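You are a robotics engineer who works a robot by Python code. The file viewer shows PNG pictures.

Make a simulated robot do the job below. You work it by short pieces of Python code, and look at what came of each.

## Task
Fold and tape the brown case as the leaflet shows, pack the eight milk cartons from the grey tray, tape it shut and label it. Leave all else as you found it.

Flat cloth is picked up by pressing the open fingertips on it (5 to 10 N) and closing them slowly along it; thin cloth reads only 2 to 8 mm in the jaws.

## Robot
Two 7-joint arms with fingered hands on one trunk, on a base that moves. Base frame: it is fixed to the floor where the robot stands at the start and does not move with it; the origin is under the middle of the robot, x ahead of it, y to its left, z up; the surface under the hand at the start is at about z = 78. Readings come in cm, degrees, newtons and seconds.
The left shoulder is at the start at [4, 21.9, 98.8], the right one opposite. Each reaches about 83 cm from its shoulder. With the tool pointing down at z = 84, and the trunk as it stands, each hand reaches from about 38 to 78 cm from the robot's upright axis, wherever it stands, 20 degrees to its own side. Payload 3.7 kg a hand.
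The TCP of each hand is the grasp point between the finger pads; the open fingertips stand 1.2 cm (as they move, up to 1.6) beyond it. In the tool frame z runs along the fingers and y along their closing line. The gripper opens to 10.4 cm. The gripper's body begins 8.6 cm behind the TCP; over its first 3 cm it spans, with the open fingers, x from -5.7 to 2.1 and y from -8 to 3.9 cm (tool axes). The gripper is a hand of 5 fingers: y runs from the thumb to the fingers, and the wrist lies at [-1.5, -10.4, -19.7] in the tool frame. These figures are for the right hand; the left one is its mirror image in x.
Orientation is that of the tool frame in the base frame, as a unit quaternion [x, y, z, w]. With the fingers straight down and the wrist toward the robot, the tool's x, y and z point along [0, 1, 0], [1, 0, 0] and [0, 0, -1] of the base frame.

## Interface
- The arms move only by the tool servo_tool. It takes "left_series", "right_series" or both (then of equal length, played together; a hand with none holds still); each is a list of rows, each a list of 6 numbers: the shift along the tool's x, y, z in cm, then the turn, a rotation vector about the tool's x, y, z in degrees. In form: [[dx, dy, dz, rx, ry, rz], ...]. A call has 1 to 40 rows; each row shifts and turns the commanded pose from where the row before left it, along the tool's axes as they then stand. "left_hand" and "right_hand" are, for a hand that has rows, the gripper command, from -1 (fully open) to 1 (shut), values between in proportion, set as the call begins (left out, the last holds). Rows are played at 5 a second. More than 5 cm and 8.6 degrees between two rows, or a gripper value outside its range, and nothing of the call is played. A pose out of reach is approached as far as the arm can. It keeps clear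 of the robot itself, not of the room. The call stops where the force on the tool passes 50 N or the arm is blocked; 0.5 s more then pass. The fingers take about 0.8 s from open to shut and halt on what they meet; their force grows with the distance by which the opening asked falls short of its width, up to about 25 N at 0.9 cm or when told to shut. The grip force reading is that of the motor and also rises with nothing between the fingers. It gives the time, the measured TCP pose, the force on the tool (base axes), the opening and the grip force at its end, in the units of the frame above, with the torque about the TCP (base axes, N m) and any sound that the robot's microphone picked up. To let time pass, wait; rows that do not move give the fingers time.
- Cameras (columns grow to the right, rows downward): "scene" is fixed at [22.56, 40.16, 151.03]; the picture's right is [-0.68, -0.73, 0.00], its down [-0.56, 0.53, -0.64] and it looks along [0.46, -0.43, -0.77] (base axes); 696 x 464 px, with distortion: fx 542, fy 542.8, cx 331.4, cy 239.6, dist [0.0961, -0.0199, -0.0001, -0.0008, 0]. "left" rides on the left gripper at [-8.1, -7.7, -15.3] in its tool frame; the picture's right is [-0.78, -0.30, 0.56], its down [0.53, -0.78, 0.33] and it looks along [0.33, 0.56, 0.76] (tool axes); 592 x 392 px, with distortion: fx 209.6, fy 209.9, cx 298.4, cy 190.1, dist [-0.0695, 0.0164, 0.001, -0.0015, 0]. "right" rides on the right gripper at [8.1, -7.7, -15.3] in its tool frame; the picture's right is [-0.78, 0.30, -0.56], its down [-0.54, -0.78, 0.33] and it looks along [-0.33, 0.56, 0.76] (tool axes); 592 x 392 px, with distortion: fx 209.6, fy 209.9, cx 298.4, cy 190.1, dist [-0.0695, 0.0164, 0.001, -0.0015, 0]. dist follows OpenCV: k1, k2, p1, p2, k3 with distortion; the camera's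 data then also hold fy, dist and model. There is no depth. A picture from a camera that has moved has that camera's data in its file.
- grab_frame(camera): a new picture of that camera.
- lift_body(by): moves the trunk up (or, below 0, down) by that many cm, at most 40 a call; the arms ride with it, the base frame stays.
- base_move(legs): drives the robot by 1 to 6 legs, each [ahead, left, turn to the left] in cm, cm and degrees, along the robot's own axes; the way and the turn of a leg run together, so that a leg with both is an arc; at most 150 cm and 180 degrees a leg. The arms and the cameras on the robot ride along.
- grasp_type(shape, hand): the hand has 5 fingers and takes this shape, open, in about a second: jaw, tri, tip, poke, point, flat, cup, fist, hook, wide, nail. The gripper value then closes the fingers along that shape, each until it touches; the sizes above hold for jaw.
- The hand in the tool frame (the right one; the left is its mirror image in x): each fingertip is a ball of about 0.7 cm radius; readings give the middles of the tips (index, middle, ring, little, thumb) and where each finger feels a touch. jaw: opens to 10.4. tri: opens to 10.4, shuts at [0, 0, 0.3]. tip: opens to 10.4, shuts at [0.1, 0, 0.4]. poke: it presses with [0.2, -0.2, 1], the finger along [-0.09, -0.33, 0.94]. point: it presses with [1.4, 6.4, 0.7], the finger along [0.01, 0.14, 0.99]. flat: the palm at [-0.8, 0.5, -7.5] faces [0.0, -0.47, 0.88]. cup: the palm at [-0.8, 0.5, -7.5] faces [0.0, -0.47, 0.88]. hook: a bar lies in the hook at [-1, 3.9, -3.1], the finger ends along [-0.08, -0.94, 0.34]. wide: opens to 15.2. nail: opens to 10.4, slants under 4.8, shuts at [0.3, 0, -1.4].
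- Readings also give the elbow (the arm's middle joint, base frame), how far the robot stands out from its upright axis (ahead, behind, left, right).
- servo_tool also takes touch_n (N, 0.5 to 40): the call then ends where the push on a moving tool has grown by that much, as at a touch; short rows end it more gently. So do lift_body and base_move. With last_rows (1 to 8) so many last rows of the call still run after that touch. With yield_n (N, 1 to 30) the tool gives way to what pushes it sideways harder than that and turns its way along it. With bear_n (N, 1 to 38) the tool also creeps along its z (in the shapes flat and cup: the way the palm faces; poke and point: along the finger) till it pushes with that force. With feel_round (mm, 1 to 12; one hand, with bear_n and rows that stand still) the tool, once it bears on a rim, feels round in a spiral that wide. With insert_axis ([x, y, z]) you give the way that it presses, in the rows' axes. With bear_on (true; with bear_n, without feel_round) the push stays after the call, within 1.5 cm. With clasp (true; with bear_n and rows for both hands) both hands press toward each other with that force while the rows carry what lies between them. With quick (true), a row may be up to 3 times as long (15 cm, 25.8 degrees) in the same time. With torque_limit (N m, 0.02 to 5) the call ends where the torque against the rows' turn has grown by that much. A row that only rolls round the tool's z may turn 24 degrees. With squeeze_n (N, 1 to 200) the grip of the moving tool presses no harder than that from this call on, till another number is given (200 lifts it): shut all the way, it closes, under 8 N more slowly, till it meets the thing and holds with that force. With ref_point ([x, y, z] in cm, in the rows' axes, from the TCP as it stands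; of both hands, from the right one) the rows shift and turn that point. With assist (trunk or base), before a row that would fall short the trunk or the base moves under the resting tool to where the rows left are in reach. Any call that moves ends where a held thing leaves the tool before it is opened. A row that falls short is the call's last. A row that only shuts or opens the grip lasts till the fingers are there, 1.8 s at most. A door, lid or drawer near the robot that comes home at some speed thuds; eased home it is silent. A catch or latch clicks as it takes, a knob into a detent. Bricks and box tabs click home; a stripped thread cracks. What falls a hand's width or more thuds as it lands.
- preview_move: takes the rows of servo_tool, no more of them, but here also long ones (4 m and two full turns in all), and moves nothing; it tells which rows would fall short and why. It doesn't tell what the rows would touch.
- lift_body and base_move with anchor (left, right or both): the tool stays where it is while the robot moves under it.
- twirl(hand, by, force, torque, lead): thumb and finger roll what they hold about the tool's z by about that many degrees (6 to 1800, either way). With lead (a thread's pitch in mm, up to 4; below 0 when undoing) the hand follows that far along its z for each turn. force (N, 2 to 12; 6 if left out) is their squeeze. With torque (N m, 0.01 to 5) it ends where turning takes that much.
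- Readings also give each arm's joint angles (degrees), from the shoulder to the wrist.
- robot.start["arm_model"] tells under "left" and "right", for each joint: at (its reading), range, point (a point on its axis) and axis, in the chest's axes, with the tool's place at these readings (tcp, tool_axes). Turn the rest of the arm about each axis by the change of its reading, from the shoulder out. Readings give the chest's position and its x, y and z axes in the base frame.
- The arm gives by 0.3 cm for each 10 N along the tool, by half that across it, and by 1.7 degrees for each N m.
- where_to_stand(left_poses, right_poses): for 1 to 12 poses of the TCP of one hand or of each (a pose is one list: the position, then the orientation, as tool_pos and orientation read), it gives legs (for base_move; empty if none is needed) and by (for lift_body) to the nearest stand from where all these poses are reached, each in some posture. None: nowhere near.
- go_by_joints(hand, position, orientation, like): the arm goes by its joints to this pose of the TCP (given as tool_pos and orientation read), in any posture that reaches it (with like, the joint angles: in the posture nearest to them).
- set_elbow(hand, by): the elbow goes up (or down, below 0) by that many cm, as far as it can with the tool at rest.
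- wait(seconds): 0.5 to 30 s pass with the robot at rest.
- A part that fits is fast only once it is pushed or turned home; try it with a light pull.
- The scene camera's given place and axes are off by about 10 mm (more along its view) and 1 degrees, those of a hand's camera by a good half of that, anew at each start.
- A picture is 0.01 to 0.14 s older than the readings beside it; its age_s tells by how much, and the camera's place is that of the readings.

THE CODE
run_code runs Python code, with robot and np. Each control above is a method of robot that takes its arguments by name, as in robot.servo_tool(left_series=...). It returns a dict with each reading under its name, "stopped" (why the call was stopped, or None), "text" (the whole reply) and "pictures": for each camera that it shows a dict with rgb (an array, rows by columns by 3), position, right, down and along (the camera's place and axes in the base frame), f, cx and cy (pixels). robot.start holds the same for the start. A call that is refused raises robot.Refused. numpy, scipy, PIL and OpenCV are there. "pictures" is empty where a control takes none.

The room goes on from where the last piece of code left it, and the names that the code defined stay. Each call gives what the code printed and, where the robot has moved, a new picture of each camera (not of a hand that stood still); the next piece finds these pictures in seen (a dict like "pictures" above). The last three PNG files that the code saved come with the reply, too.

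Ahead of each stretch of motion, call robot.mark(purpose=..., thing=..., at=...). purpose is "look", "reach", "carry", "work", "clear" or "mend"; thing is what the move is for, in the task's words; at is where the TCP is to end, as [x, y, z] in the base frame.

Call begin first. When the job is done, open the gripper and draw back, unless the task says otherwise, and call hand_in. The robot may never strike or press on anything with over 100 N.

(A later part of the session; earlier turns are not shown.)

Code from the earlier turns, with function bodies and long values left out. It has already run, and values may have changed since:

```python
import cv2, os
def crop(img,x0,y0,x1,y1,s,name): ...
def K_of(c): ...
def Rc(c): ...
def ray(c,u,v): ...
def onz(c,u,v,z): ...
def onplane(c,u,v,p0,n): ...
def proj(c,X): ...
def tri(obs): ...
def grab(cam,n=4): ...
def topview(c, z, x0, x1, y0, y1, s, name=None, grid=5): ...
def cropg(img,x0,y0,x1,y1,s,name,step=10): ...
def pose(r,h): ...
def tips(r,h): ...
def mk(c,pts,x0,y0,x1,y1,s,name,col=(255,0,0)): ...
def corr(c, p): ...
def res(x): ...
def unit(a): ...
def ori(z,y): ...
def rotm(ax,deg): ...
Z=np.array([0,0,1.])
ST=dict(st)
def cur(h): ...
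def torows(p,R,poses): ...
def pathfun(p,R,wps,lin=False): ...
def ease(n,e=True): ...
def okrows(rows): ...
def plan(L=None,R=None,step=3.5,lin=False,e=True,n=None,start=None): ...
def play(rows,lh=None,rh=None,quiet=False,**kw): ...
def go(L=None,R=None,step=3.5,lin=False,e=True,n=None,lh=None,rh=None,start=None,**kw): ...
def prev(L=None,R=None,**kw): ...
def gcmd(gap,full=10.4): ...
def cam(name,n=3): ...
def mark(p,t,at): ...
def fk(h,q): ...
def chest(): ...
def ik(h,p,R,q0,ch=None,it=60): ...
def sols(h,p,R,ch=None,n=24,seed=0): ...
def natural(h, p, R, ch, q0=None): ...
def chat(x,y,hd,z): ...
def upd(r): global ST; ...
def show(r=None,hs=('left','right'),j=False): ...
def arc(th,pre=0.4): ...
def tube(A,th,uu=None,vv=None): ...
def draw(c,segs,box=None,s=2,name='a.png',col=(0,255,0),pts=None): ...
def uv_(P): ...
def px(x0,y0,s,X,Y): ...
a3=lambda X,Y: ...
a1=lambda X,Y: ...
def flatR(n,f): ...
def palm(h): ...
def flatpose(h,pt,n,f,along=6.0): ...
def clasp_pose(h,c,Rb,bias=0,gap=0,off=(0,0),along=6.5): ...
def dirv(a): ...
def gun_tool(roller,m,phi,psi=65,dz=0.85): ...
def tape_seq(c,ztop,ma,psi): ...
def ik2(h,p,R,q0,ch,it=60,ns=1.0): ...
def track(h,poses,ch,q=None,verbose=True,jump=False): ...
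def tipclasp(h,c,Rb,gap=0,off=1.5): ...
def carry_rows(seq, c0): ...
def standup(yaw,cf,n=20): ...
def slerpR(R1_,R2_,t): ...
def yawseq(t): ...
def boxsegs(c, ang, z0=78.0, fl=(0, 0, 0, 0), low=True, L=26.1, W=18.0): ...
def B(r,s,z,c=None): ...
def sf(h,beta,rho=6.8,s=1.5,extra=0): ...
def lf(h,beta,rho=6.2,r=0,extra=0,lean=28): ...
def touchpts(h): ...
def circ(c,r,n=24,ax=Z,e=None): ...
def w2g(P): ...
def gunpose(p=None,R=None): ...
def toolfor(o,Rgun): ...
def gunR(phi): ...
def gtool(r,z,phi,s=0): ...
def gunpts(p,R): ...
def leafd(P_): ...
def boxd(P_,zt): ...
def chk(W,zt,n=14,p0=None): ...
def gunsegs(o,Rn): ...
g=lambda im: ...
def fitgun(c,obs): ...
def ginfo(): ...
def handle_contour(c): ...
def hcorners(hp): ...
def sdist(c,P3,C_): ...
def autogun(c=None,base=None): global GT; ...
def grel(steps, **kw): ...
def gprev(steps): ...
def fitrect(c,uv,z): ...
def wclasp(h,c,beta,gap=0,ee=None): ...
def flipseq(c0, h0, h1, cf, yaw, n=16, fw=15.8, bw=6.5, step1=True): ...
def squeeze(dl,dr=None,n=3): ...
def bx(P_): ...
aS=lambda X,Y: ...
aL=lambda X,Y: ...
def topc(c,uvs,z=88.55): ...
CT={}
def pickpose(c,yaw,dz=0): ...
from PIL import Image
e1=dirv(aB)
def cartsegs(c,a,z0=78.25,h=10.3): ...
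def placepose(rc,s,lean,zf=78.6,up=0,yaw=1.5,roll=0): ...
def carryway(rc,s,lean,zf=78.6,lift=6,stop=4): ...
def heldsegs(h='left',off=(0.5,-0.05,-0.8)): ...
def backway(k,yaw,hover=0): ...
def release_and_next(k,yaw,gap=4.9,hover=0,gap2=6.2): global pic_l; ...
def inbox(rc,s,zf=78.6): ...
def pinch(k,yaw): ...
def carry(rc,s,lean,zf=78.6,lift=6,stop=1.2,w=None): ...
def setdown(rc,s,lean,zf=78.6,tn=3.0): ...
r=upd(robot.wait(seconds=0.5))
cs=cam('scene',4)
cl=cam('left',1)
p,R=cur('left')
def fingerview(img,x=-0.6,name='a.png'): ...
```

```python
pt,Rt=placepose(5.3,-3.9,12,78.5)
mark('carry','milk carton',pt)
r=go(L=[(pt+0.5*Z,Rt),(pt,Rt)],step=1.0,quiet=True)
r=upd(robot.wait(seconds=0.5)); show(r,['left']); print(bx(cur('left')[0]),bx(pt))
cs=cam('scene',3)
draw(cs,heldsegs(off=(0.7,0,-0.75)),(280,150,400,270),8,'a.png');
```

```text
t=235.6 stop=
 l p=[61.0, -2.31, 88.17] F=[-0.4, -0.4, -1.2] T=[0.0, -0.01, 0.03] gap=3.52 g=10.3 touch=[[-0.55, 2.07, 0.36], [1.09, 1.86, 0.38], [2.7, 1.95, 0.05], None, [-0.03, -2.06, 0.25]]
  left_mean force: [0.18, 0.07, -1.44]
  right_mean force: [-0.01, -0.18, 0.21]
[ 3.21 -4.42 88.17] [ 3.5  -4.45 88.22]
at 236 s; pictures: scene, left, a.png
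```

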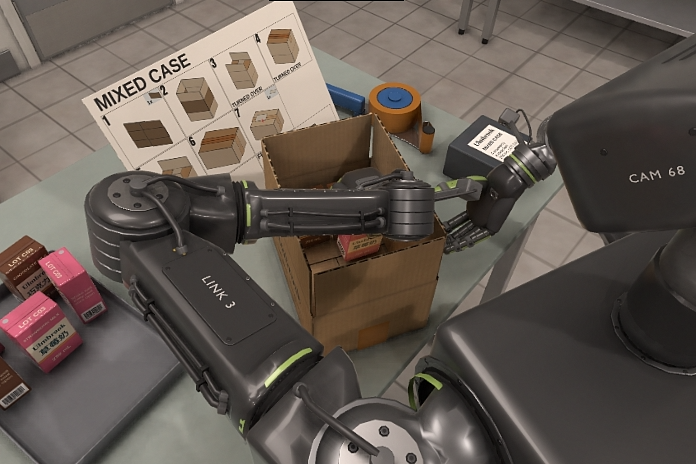

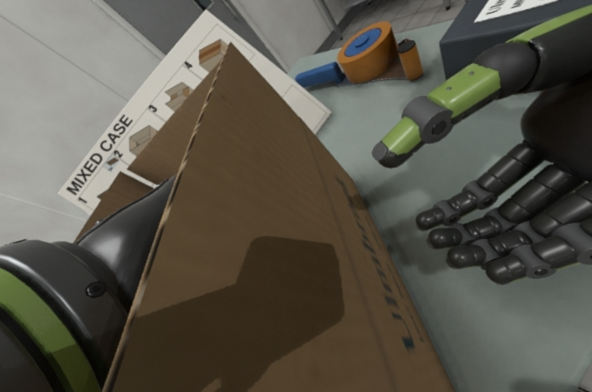

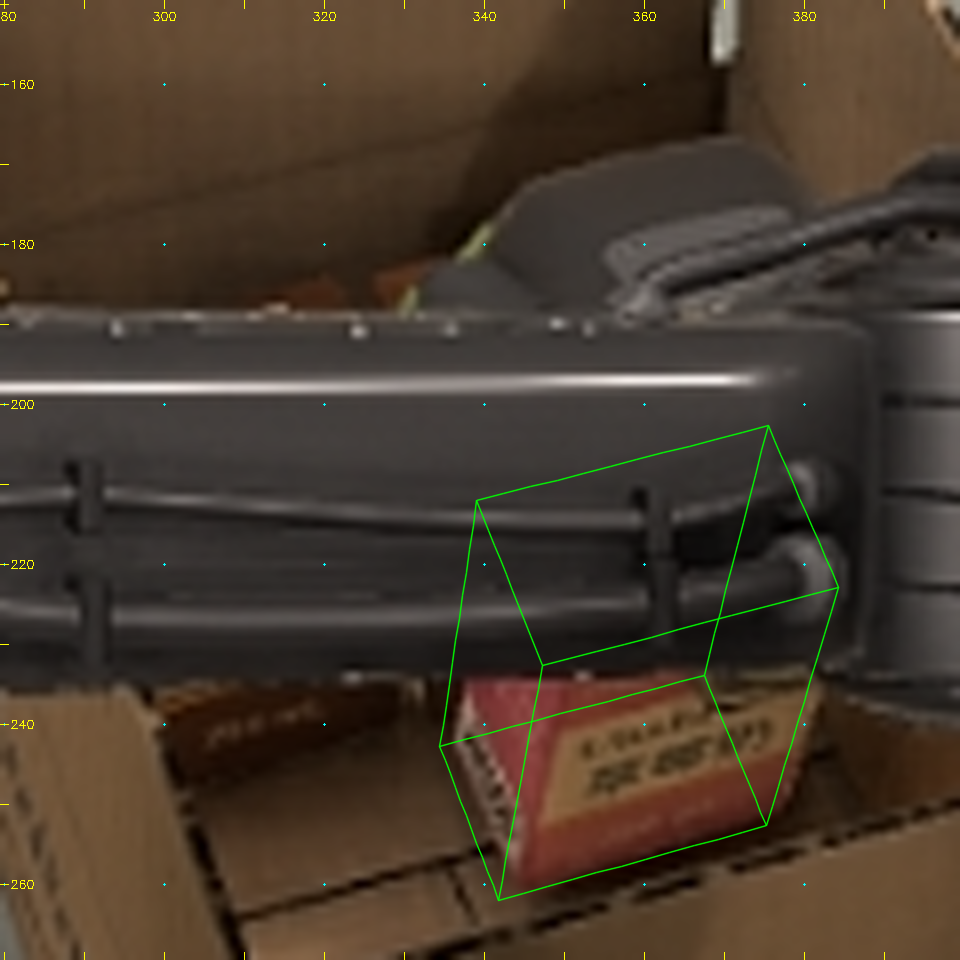

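```python
print(bx(onz(cs,309,264,78.6)),bx(onz(cs,384,243.3,78.6)))
def backway(k,yaw,hover=0,fw=0.7):
    p0,R0=cur('left'); pp,Rp=pickpose(CT[k][0],yaw); r_,s_,_=bx(p0); rin=min(r_+fw,6.0) if r_>0 else max(r_,-4.0)
    pout=B(rin,11,104.5)
    w=[(p0+fw*e1+(0.9 if fw else 2)*Z,R0),(B(0.5*(r_+fw+rin),s_*0.8+0.3,100.5),R0),(pout,slerpR(R0,Rp,0.15)),(pout*0.3+pp*0.7+(101-(pout[2]*0.3+pp[2]*0.7))*Z,slerpR(R0,Rp,0.75)),(pp+4.5*Z,Rp)]
    if hover<4.5: w.append((pp+hover*Z,Rp))
    return w
def release_and_next(k,yaw,gap=4.6,hover=0,gap2=6.2,fw=0.7):
    w=backway(k,yaw,hover,fw); p0,R0=cur('left')
    pr=robot.preview_move(**plan(L=w,step=4.5,e=False))
    if 'fall short' in pr['text'] or 'falls short' in pr['text']: print(pr['text']); return None
    mark('clear','milk carton',w[1][0])
    r1=torows(p0,R0,[(p0,R0)]*2+[(p0+(w[0][0]-p0)*t,R0) for t in(0.3,0.65,1.0)])
    r2=plan(L=w[1:2],step=3.5,start={'left':w[0]})['left_series']
    r=play({'left_series':r1+r2},lh=gcmd(gap),quiet=True); show(r,['left'])
    if r['stopped']: return r
    global pic_l
    pic_l=cam('left',1)
    mark('reach','milk carton',w[-1][0])
    r=go(L=w[2:],step=4.2,lh=gcmd(gap2),quiet=True); show(r,['left'],j=True); return r
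def clearance(k,yaw,gap=6.2,others=None):
    p,R=pickpose(CT[k][0],yaw); yt=gap/2+0.7; out={}
    pts=[(x,yt,z,0.75) for x,z in((-0.6,0.4),(1.1,0.4),(2.8,0),(4.25,-1.4))]+[(x,yt+1.6,z-0.7,0.8) for x,z in((-0.6,0.4),(1.1,0.4),(2.8,0),(4.25,-1.4))]+[(0,-yt,0.3,0.75),(0,-yt-0.85,-1.4,0.95)]
    for o in others:
        c,a=CT[o]; best=99
        for x,y,z,rad in pts:
            P=p+R@np.array([x,y,z]); d=P-np.array([c[0],c[1],0]); q=np.array([max(abs(d@dirv(a))-3.15,0),max(abs(d@dirv(a+90))-2.0,0),max(P[2]-88.55,0)])
            best=min(best,np.linalg.norm(q)-rad)
        out[o]=round(float(best),2)
    return out
for k,yaw,o in(('D',14,'EFGH'),('E',-88.5,'DFGH'),('G',-85,'DEFH'),('G',-85,'FH'),('F',12,'GH'),('H',13,'FG')): print(k,yaw,clearance(k,yaw,others=o))
```

```text
[ 4.35  4.88 78.6 ] [ 4.73 -8.99 78.6 ]
D 14 {'E': 3.89, 'F': 2.03, 'G': 0.5, 'H': 0.6}
E -88.5 {'D': 0.53, 'F': 3.46, 'G': 6.96, 'H': 6.28}
G -85 {'D': -0.8, 'E': 6.15, 'F': 4.87, 'H': 1.3}
G -85 {'F': 4.87, 'H': 1.3}
F 12 {'G': 9.85, 'H': 6.01}
H 13 {'F': 7.31, 'G': -0.62}
at 236 s; pictures: none, as the robot has not moved
```

```python
p0,R0=cur('left')
mark('carry','milk carton',p0+0.55*e1+0.1*Z)
r=play({'left_series':torows(p0,R0,[(p0+0.15*e1+0.3*Z,R0),(p0+0.45*e1+0.3*Z,R0),(p0+0.6*e1+0.08*Z,R0)])},quiet=True); show(r,['left']); print(bx(cur('left')[0]))
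r=release_and_next('D',14,hover=0,gap2=5.9,fw=0.9)
cs=cam('scene',3)
draw(cs,inbox(10,-3.7)+inbox(10,3.3)+inbox(5.9,-3.9),(240,100,470,380),4,'a.png');
Image.fromarray(g(pic_l['rgb'])).resize((1184,784),Image.LANCZOS).save('b.png')
```

```text
t=236.6 stop=
 l p=[61.54, -2.49, 88.3] F=[-0.4, -0.1, -0.8] T=[0.0, -0.05, 0.03] gap=3.52 g=9.7 touch=[[-0.61, 2.01, 0.37], [1.13, 1.9, 0.33], [2.75, 1.83, 0.04], None, [0.06, -2.02, 0.26]]
[ 3.77 -4.36 88.3 ]
t=240.2 stop=
 l p=[62.83, -1.97, 100.45] F=[-0.2, 1.0, -0.5] T=[-0.02, 0.01, -0.03] gap=4.55 g=0.1
t=244.2 stop=
 l p=[79.65, 43.09, 87.7] F=[1.0, -0.3, -0.7] T=[0.03, 0.02, 0.0] gap=5.72 g=0.0 q=[92.4, 79.3, -98.1, 101.6, 57.4, -63.0, 60.9] el=[44.64, 58.14, 110.66]
at 244 s; pictures: scene, left, a.png, b.png
```

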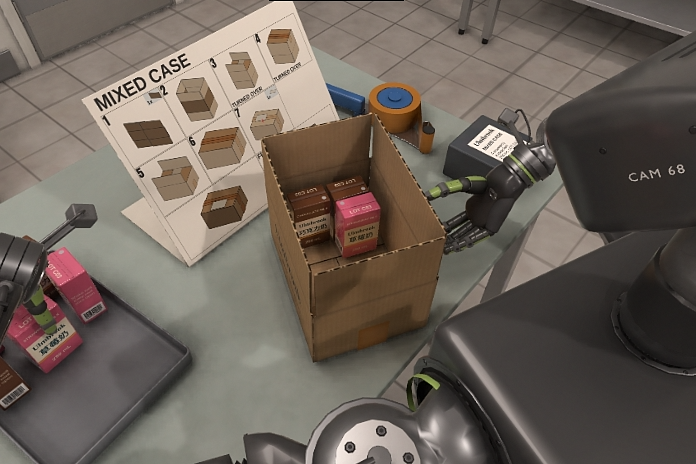

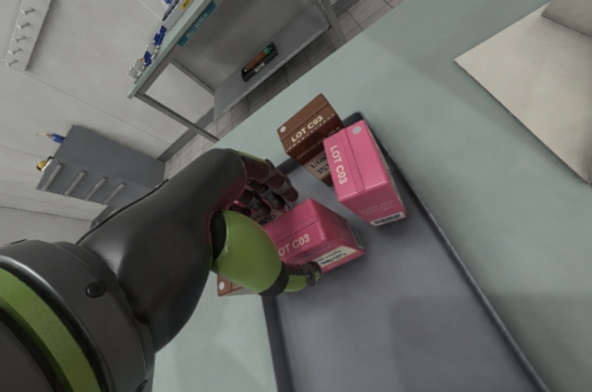

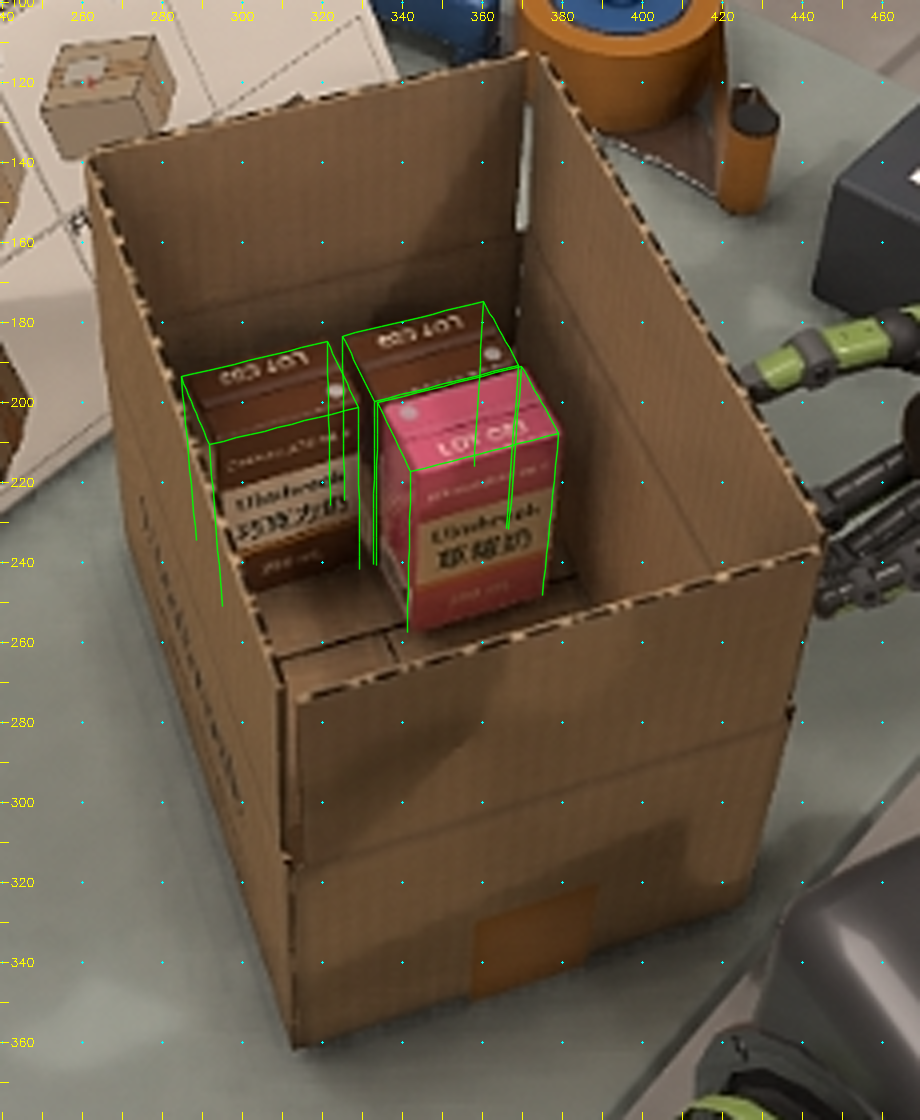

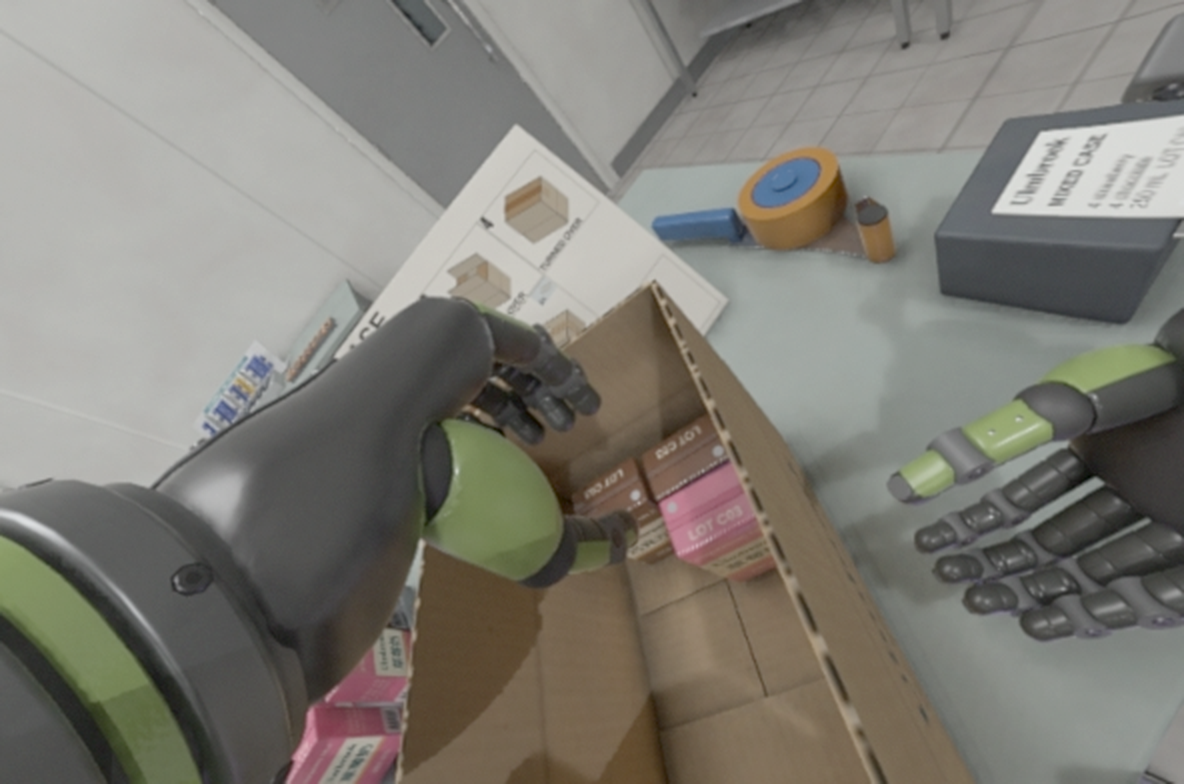

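```python
def carryway(rc,s,lean,zf=78.6,lift=6,stop=4,back=0.8):
    p0,R0=cur('left'); pt,Rt=placepose(rc,s,lean,zf)
    r_,s_,_=bx(pt); rin=min(r_-back,6.0) if r_>-2 else max(r_-back,-4.0)
    pin=B(rin,11.5,112.3)
    w=[(p0+lift*Z,R0),(p0*0.6+pin*0.4+(107.5-(p0[2]*0.6+pin[2]*0.4))*Z,slerpR(R0,Rt,0.45)),(pin,slerpR(R0,Rt,0.85)),(B(rin,s_*0.7+1.5,110.0),Rt),(B(0.3*rin+0.7*(r_-back),s_,101),Rt),(pt+4.5*Z-back*e1,Rt),(pt+stop*Z-0.1*e1,Rt)]
    return w
if pinch('D',14):
    r=carry(5.75,3.3,13.5,zf=78.55,lift=11,stop=0.9)
    if r and not r['stopped'] and np.linalg.norm(np.array(r['left_wrist_force'])-[0,0,-2.5])<2.0: setdown(5.75,3.3,13.5,zf=78.55)
cs=cam('scene',3); cl=cam('left',3); cl['rgb']=g(cl['rgb'])
draw(cl,heldsegs()+inbox(10,-3.7)+inbox(5.9,-4.05),(200,100,500,340),4,'a.png');
```

```text
t=245.3 stop=
 l p=[79.65, 43.1, 87.68] F=[-0.2, -0.9, 0.0] T=[-0.04, -0.04, -0.02] gap=3.79 g=10.0 touch=[[-0.6, 2.09, 0.34], [1.09, 2.08, 0.3], [2.75, 1.97, -0.02], None, [-0.1, -1.9, 0.38]]
  left_mean force: [-0.17, -0.22, 0.07]
  right_mean force: [0.18, 0.14, -0.13]
t=250.2 stop=
 l p=[64.08, 3.92, 89.25] F=[0.9, -0.7, -2.0] T=[-0.02, 0.06, -0.03] gap=3.69 g=10.4 touch=[[-0.65, 2.07, 0.36], [1.11, 2.05, 0.35], [2.75, 2.02, 0.0], None, [0.08, -1.87, 0.26]] q=[92.5, 34.0, -101.5, 130.0, 33.9, -82.6, 95.7] el=[59.99, 38.81, 110.64]
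[ 3.38  2.53 89.25] [ 3.41  2.74 88.27]
t=251.7 stop=stopped in row 4 (left hand): the force on the tool changed by as much as was asked; the commanded pose now li
 l p=[64.11, 4.11, 87.97] F=[-0.4, -0.3, -2.0] T=[-0.03, 0.02, 0.0] gap=3.72 g=10.1 touch=[[-0.59, 2.09, 0.41], [1.07, 2.12, 0.33], [2.82, 1.98, -0.02], None, [-0.03, -1.94, 0.26]]
[ 3.33  2.71 87.97] [ 3.41  2.74 88.27]
at 252 s; pictures: scene, left, a.png
```

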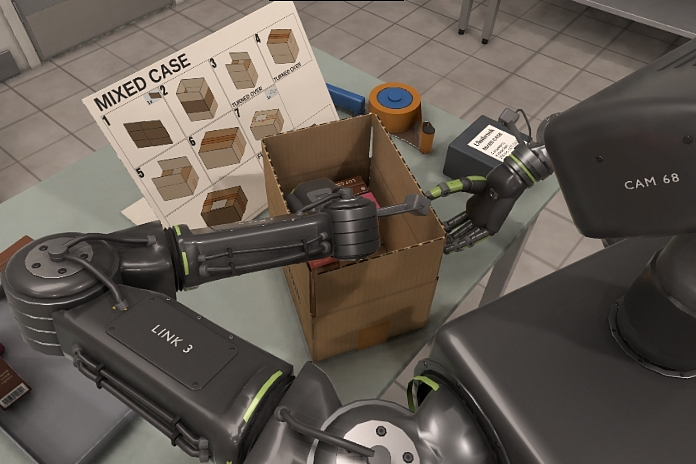

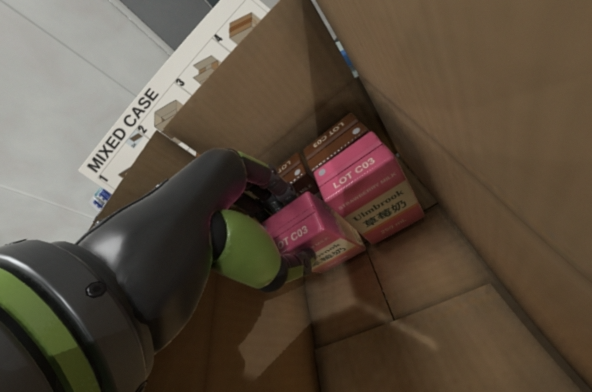

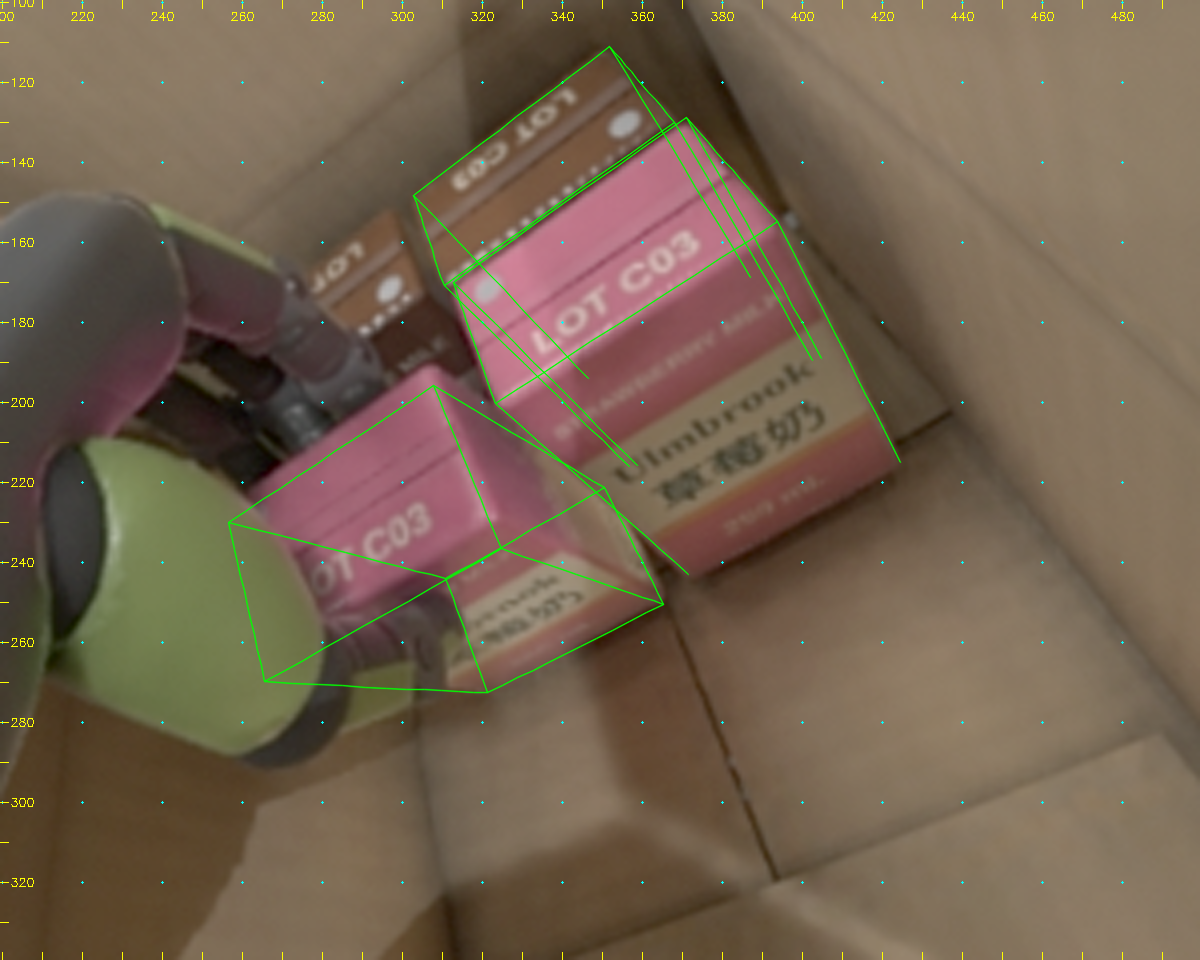

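```python
print(bx(onz(cl,393,320,78.6)),bx(onz(cl,490,284,78.6)),bx(onz(cl,437,202,78.6)))
p0,R0=cur('left')
mark('carry','milk carton',p0+0.45*e1+0.15*Z)
r=play({'left_series':torows(p0,R0,[(p0+0.12*e1+0.3*Z,R0),(p0+0.35*e1+0.32*Z,R0),(p0+0.45*e1+0.17*Z,R0)])},quiet=True); show(r,['left']); print(bx(cur('left')[0]))
r=release_and_next('E',-88.5,hover=0,gap2=6.0,fw=0.9)
cs=cam('scene',3)
draw(cs,inbox(5.9,-4.05)+inbox(5.9,3.3),(240,100,470,380),4,'a.png');
Image.fromarray(g(pic_l['rgb'])).resize((1184,784),Image.LANCZOS).save('b.png')
```

```text
[-3.65e+00  2.00e-02  7.86e+01] [-3.52 -8.34 78.6 ] [ 4.82 -9.   78.6 ]
t=253.3 stop=
 l p=[64.52, 4.02, 88.24] F=[0.4, -1.1, -0.6] T=[-0.01, -0.08, -0.03] gap=3.69 g=10.2 touch=[[-0.6, 2.12, 0.38], [1.11, 4.1, 0.05], [2.69, 1.95, 0.06], None, [-0.02, -1.93, 0.27]]
[ 3.74  2.8  88.24]
t=256.4 stop=
 l p=[65.3, 3.37, 100.55] F=[-0.3, -0.2, -0.4] T=[0.03, 0.02, 0.04] gap=4.55 g=0.1
t=260.4 stop=
 l p=[83.47, 36.64, 87.75] F=[0.1, 0.5, 0.1] T=[0.0, 0.0, 0.0] gap=5.75 g=0.1 q=[82.3, 53.3, -78.9, 45.2, 119.9, -85.0, -83.2] el=[55.26, 48.68, 107.84]
at 260 s; pictures: scene, left, a.png, b.png
```

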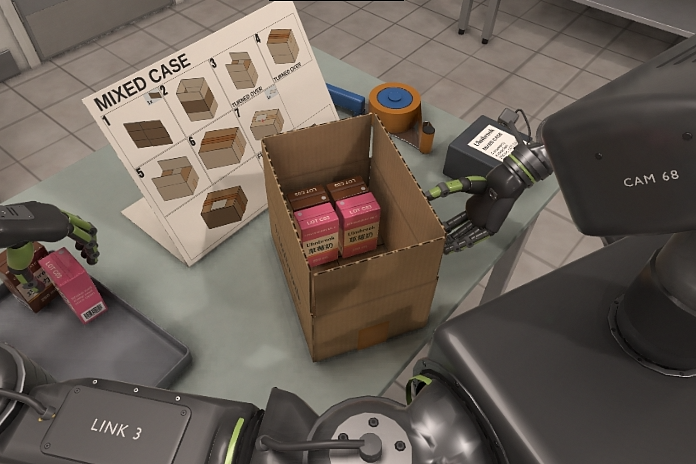

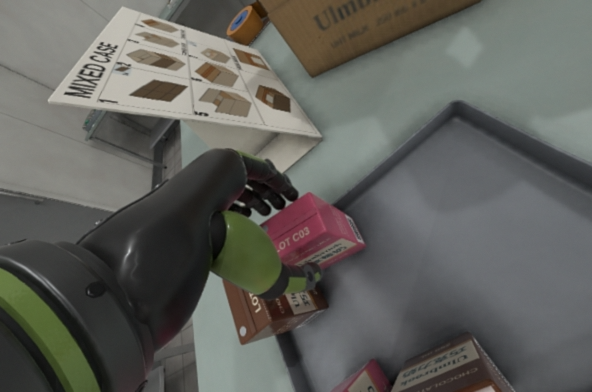

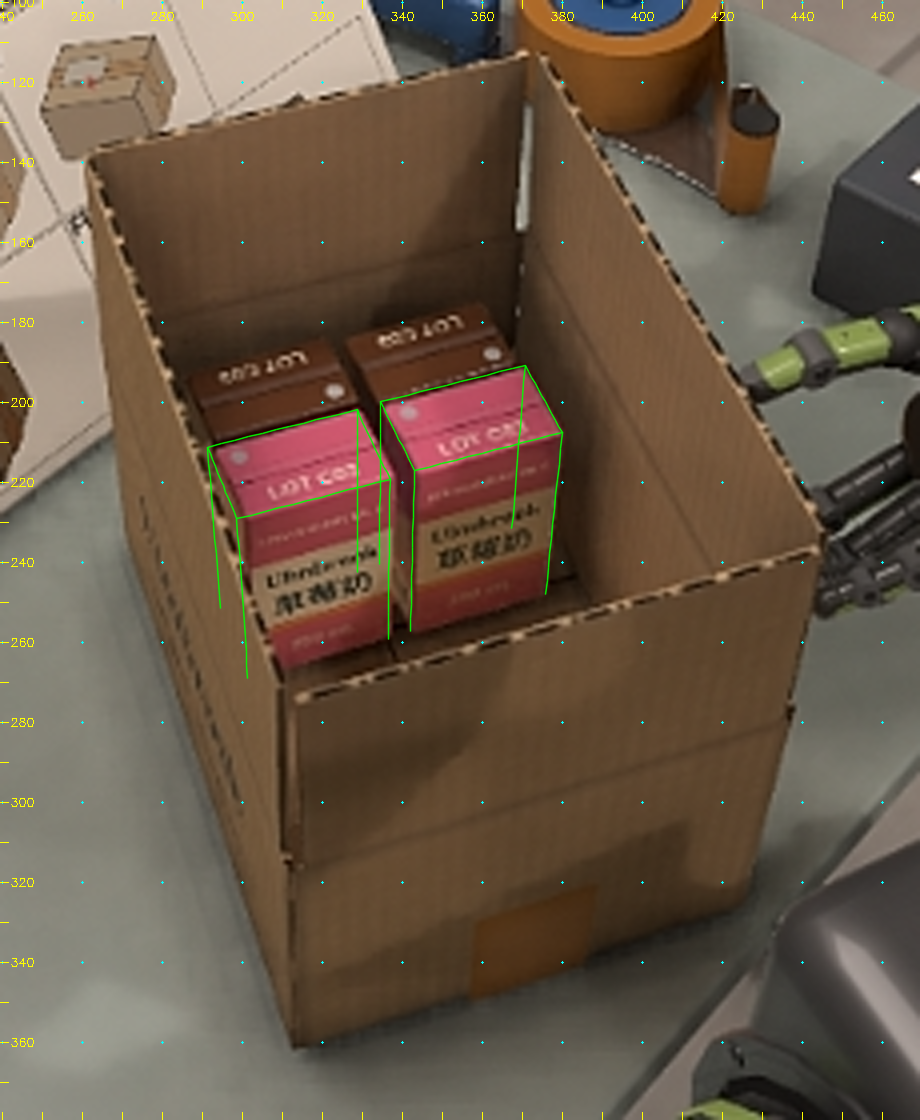

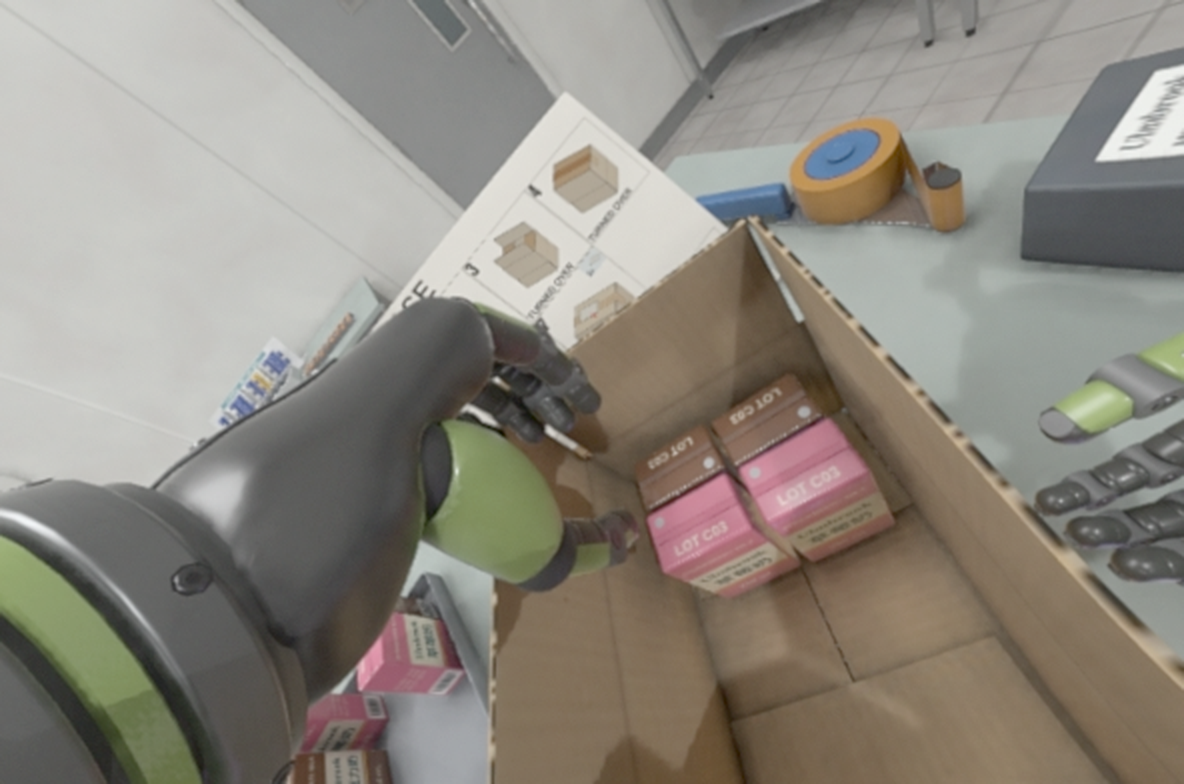

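```python
if pinch('E',-88.5):
    r=carry(0.7,-3.8,10,zf=78.3,lift=6,stop=0.9)
    if r and not r['stopped'] and np.linalg.norm(np.array(r['left_wrist_force'])-[0,0,-2.5])<2.0: setdown(0.7,-3.8,10,zf=78.3)
cs=cam('scene',3); cl=cam('left',3); cl['rgb']=g(cl['rgb'])
draw(cs,sum([cartsegs(*CT[k]) for k in 'FGH'],[]),(0,220,200,464),4,'a.png');
```

```text
t=261.5 stop=
 l p=[83.49, 36.61, 87.74] F=[0.7, 0.7, 0.2] T=[0.0, 0.0, 0.01] gap=3.74 g=9.9 touch=[[-0.64, 2.14, 0.46], [1.18, 2.04, 0.41], [2.69, 1.92, 0.05], None, [0.06, -2.0, 0.31]]
  left_mean force: [0.19, 0.02, 0.05]
  right_mean force: [-0.08, 0.16, -0.13]
t=266.9 stop=
 l p=[57.45, -0.29, 88.88] F=[-0.1, 0.1, -2.4] T=[0.0, 0.03, 0.02] gap=3.48 g=9.7 touch=[[-0.6, 2.0, 0.4], [1.15, 2.04, 0.42], [2.77, 2.04, 0.08], None, [0.12, -2.01, 0.3]] q=[103.9, 16.9, -109.7, 130.7, 44.6, -85.3, 113.6] el=[60.15, 29.91, 116.69]
[-0.86 -4.08 88.88] [-0.77 -4.34 88.01]
t=268.1 stop=stopped in row 3 (left hand): the force on the tool changed by as much as was asked; the commanded pose now li
 l p=[57.42, -0.59, 88.0] F=[0.1, 0.2, -3.2] T=[0.0, 0.02, 0.01] gap=3.51 g=9.9 touch=[[-0.49, 2.15, 0.35], [1.11, 2.03, 0.32], [2.7, 2.04, -0.02], None, [-0.02, -1.95, 0.31]]
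[-0.76 -4.37 88.  ] [-0.77 -4.34 88.01]
at 268 s; pictures: scene, left, a.png
```

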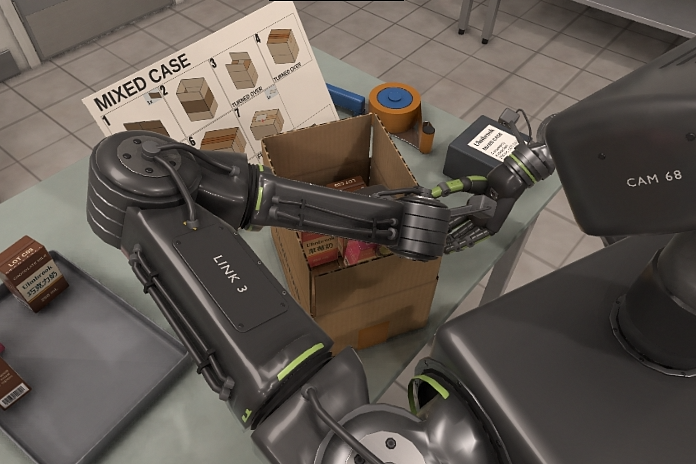

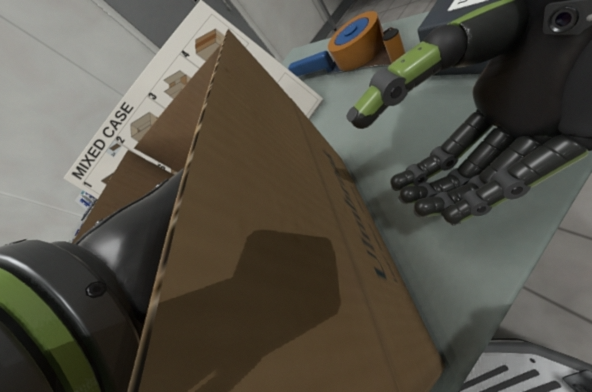

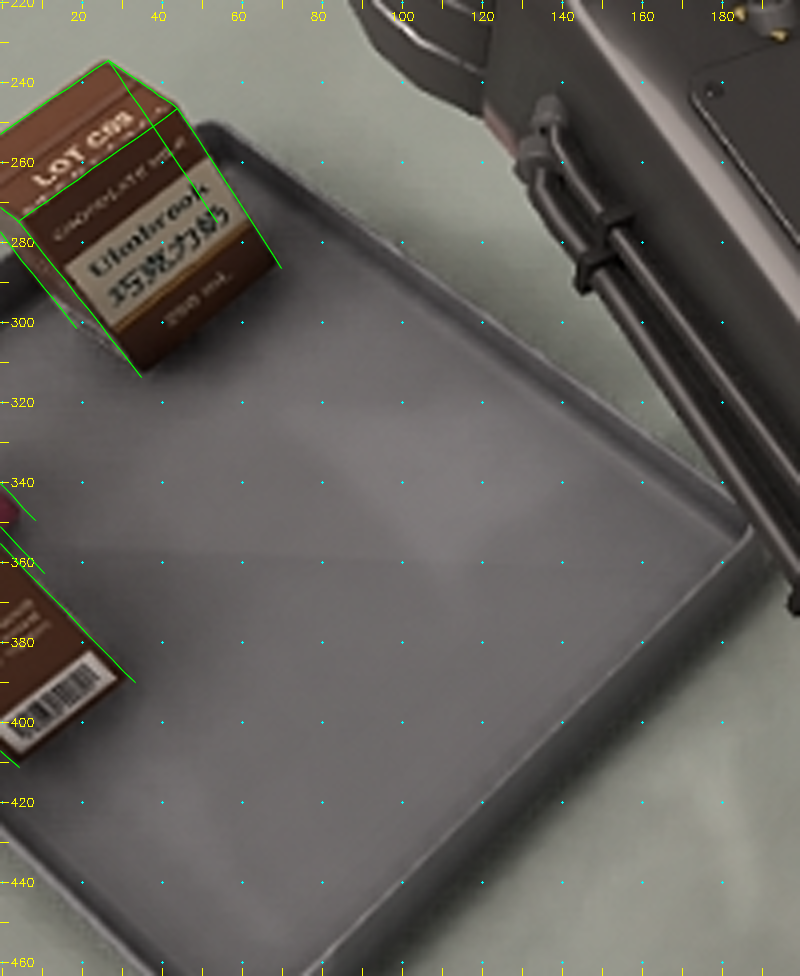

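```python
track('left',backway('G',-85,0,0),chest())
r=release_and_next('G',-85,hover=0,gap2=6.3,fw=0)
cs=cam('scene',3); cl=cam('left',3)
draw(cs,inbox(0.7,-3.8,78.3),(240,100,470,380),4,'a.png');
draw(cl,sum([cartsegs(*CT[k]) for k in 'FGH'],[]),None,2,'b.png');
```

```text
l [57. -1. 90.] [ 100.   18. -104.  130.   45.  -89.  109.] 0.0 el [ 60.  30. 115.] wr [ 45.   6. 108.]
l [ 58.   0. 100.] [114.  23. -94. 129.  64. -88. 100.] 0.0 el [ 58.  34. 122.] wr [ 46.   7. 118.]
l [ 64.  13. 104.] [112.  57. -86. 131.  75. -75.  61.] 0.0 el [ 53.  50. 117.] wr [ 53.  22. 122.]
l [ 74.  40. 101.] [ 95.  80. -76.  85. 118. -81. -47.] 0.0 el [ 44.  58. 111.] wr [ 71.  50. 120.]
l [78. 51. 92.] [ 85.  66. -74.  41. 117. -98. -91.] 0.0 el [ 50.  54. 109.] wr [ 79.  61. 112.]
l [78. 51. 88.] [ 75.  66. -68.  41. 116. -95. -94.] 0.0 el [ 50.  54. 107.] wr [ 79.  61. 107.]
t=271.1 stop=
 l p=[57.87, 0.45, 100.72] F=[0.1, -0.2, -0.8] T=[-0.01, 0.01, 0.0] gap=4.5 g=0.0
t=275.6 stop=
 l p=[77.9, 50.93, 87.57] F=[0.0, -0.4, 0.4] T=[-0.02, 0.0, -0.02] gap=6.23 g=0.0 q=[87.1, 68.2, -92.2, 43.8, 129.5, -89.1, -95.5] el=[49.62, 54.86, 109.54]
at 276 s; pictures: scene, left, a.png, b.png
```

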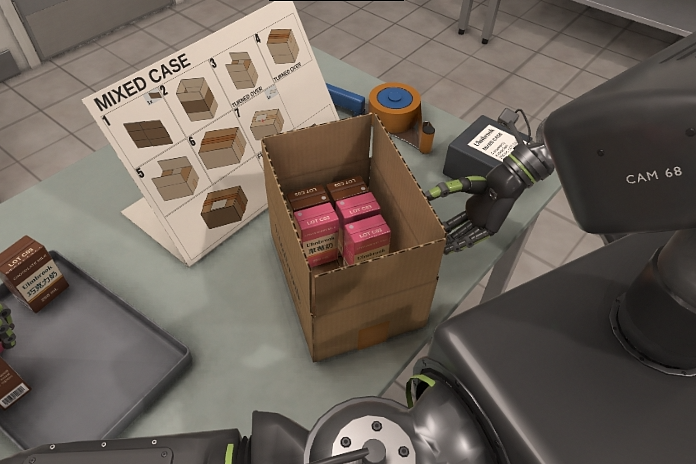

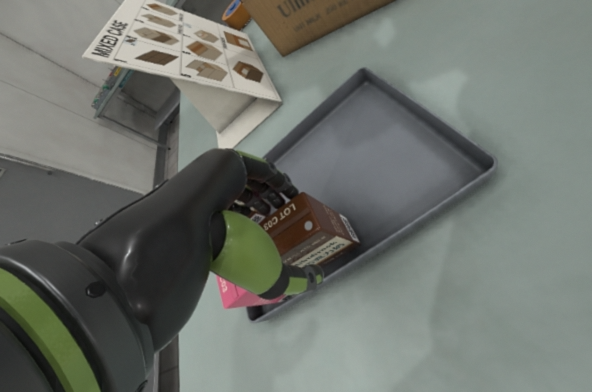

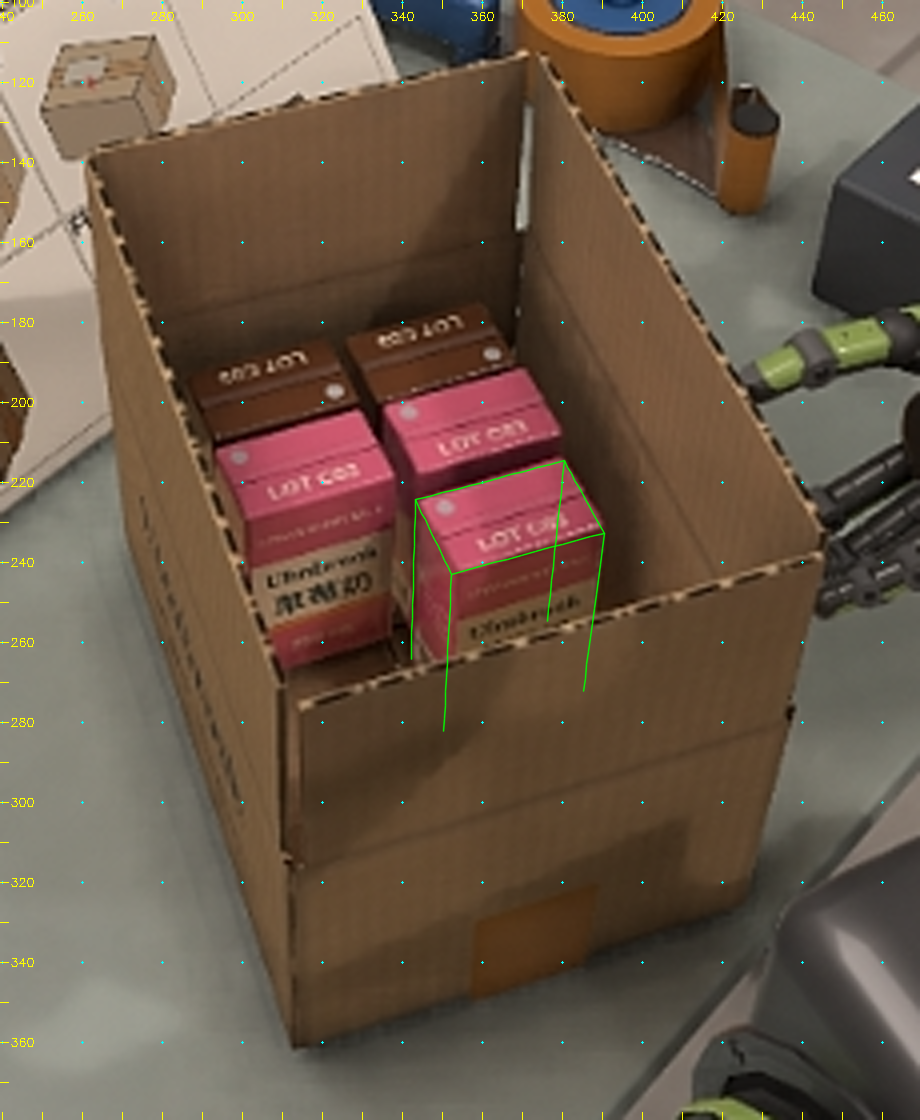

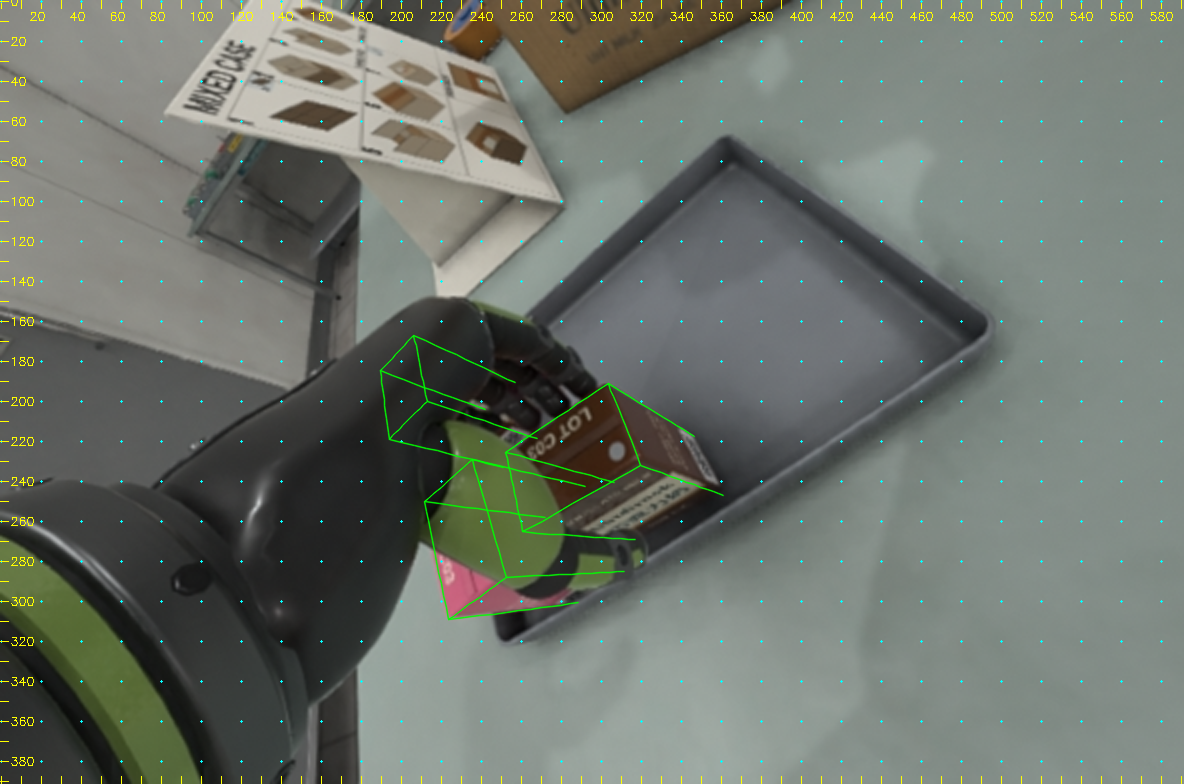

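```python
if pinch('G',-85):
    r=carry(0.7,3.2,10,zf=78.15,lift=6,stop=0.9)
    if r and not r['stopped'] and np.linalg.norm(np.array(r['left_wrist_force'])-[0,0,-2.5])<2.5: setdown(0.7,3.2,10,zf=78.15)
cs=cam('scene',3); cl=cam('left',3); cl['rgb']=g(cl['rgb'])
draw(cl,heldsegs(off=(0.7,0,-1))+inbox(0.7,-3.8,78.3),(200,100,500,340),4,'a.png');
for k,yaw in(('F',12),('H',13)):
    w=backway(k,yaw,0,0); track('left',w,chest()); prev(L=w)
```

```text
t=276.9 stop=
 l p=[77.87, 50.99, 87.56] F=[0.6, -1.1, 0.1] T=[0.0, -0.02, -0.01] gap=3.59 g=10.5 touch=[[-0.67, 1.98, 0.37], [1.14, 1.78, 0.37], [2.72, 1.77, 0.11], [3.87, 1.56, -1.17], [-0.07, -1.96, 0.23]]
  left_mean force: [0.13, -0.54, 0.33]
  right_mean force: [0.2, 0.06, 0.16]
t=282.4 stop=
 l p=[60.25, 5.76, 88.79] F=[-0.2, 0.1, -2.2] T=[-0.03, 0.02, 0.01] gap=3.19 g=10.1 touch=[[-0.65, 1.99, 0.41], [0.98, 1.89, 0.43], [2.75, 1.86, 0.07], None, [-0.02, -2.13, 0.3]] q=[105.5, 31.0, -114.4, 136.7, 39.5, -79.8, 108.6] el=[59.27, 37.78, 117.1]
[-0.87  2.58 88.79] [-1.05  2.66 87.86]
t=283.8 stop=stopped in row 4 (left hand): the force on the tool changed by as much as was asked; the commanded pose now li
 l p=[60.18, 5.82, 87.79] F=[-0.6, 0.2, -2.4] T=[-0.01, 0.02, 0.01] gap=3.19 g=9.8 touch=[[-0.72, 1.97, 0.44], [1.03, 1.94, 0.41], [2.75, 1.75, 0.07], None, [-0.04, -2.15, 0.32]]
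[-0.96  2.61 87.79] [-1.05  2.66 87.86]
l [60.  6. 90.] [  98.   34. -105.  137.   40.  -85.  101.] 0.0 el [ 60.  39. 114.] wr [ 48.  13. 107.]
l [ 60.   6. 100.] [111.  36. -92. 135.  62. -87.  93.] 0.0 el [ 58.  40. 120.] wr [ 48.  12. 118.]
l [ 64.  13. 104.] [115.  52. -89. 133.  71. -86.  80.] 0.0 el [ 54.  48. 119.] wr [ 52.  19. 122.]
l [ 82.  32. 101.] [101.  65. -86.  98.  66. -78.  52.] 0.0 el [ 51.  53. 113.] wr [ 71.  33. 120.]
l [90. 40. 92.] [ 88.  60. -83.  72.  63. -66.  44.] 0.0 el [ 53.  51. 110.] wr [ 80.  39. 112.]
l [90. 40. 88.] [ 79.  59. -79.  72.  59. -63.  46.] 0.0 el [ 53.  51. 107.] wr [ 80.  39. 107.]
every row is in reach
left fingertips at the last pose, as now bent (base frame): [[92.6, 40.1, 87.2], [92.2, 41.8, 87.2], [91.8, 43.3, 87.6], [91.1, 44.8, 88.9], [87.6, 39.6, 87.2]]
l [60.  6. 90.] [  98.   34. -105.  137.   40.  -85.  101.] 0.0 el [ 60.  39. 114.] wr [ 48.  13. 107.]
l [ 60.   6. 100.] [111.  36. -92. 135.  62. -87.  93.] 0.0 el [ 58.  40. 120.] wr [ 48.  12. 118.]
l [ 64.  13. 104.] [115.  52. -89. 133.  71. -86.  80.] 0.0 el [ 54.  48. 119.] wr [ 52.  19. 122.]
l [ 79.  40. 101.] [ 99.  78. -82. 103.  69. -77.  44.] 0.0 el [ 45.  58. 112.] wr [ 68.  41. 120.]
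l [86. 52. 92.] [ 85.  75. -80.  77.  68. -63.  33.] 0.0 el [ 47.  57. 110.] wr [ 75.  51. 112.]
l [86. 52. 88.] [ 75.  75. -76.  77.  66. -57.  36.] 0.0 el [ 46.  57. 108.] wr [ 75.  51. 107.]
every row is in reach
left fingertips at the last pose, as now bent (base frame): [[87.8, 51.6, 87.2], [87.4, 53.3, 87.2], [86.9, 54.8, 87.6], [86.3, 56.3, 88.9], [82.8, 51.1, 87.2]]
at 284 s; pictures: scene, left, a.png
```

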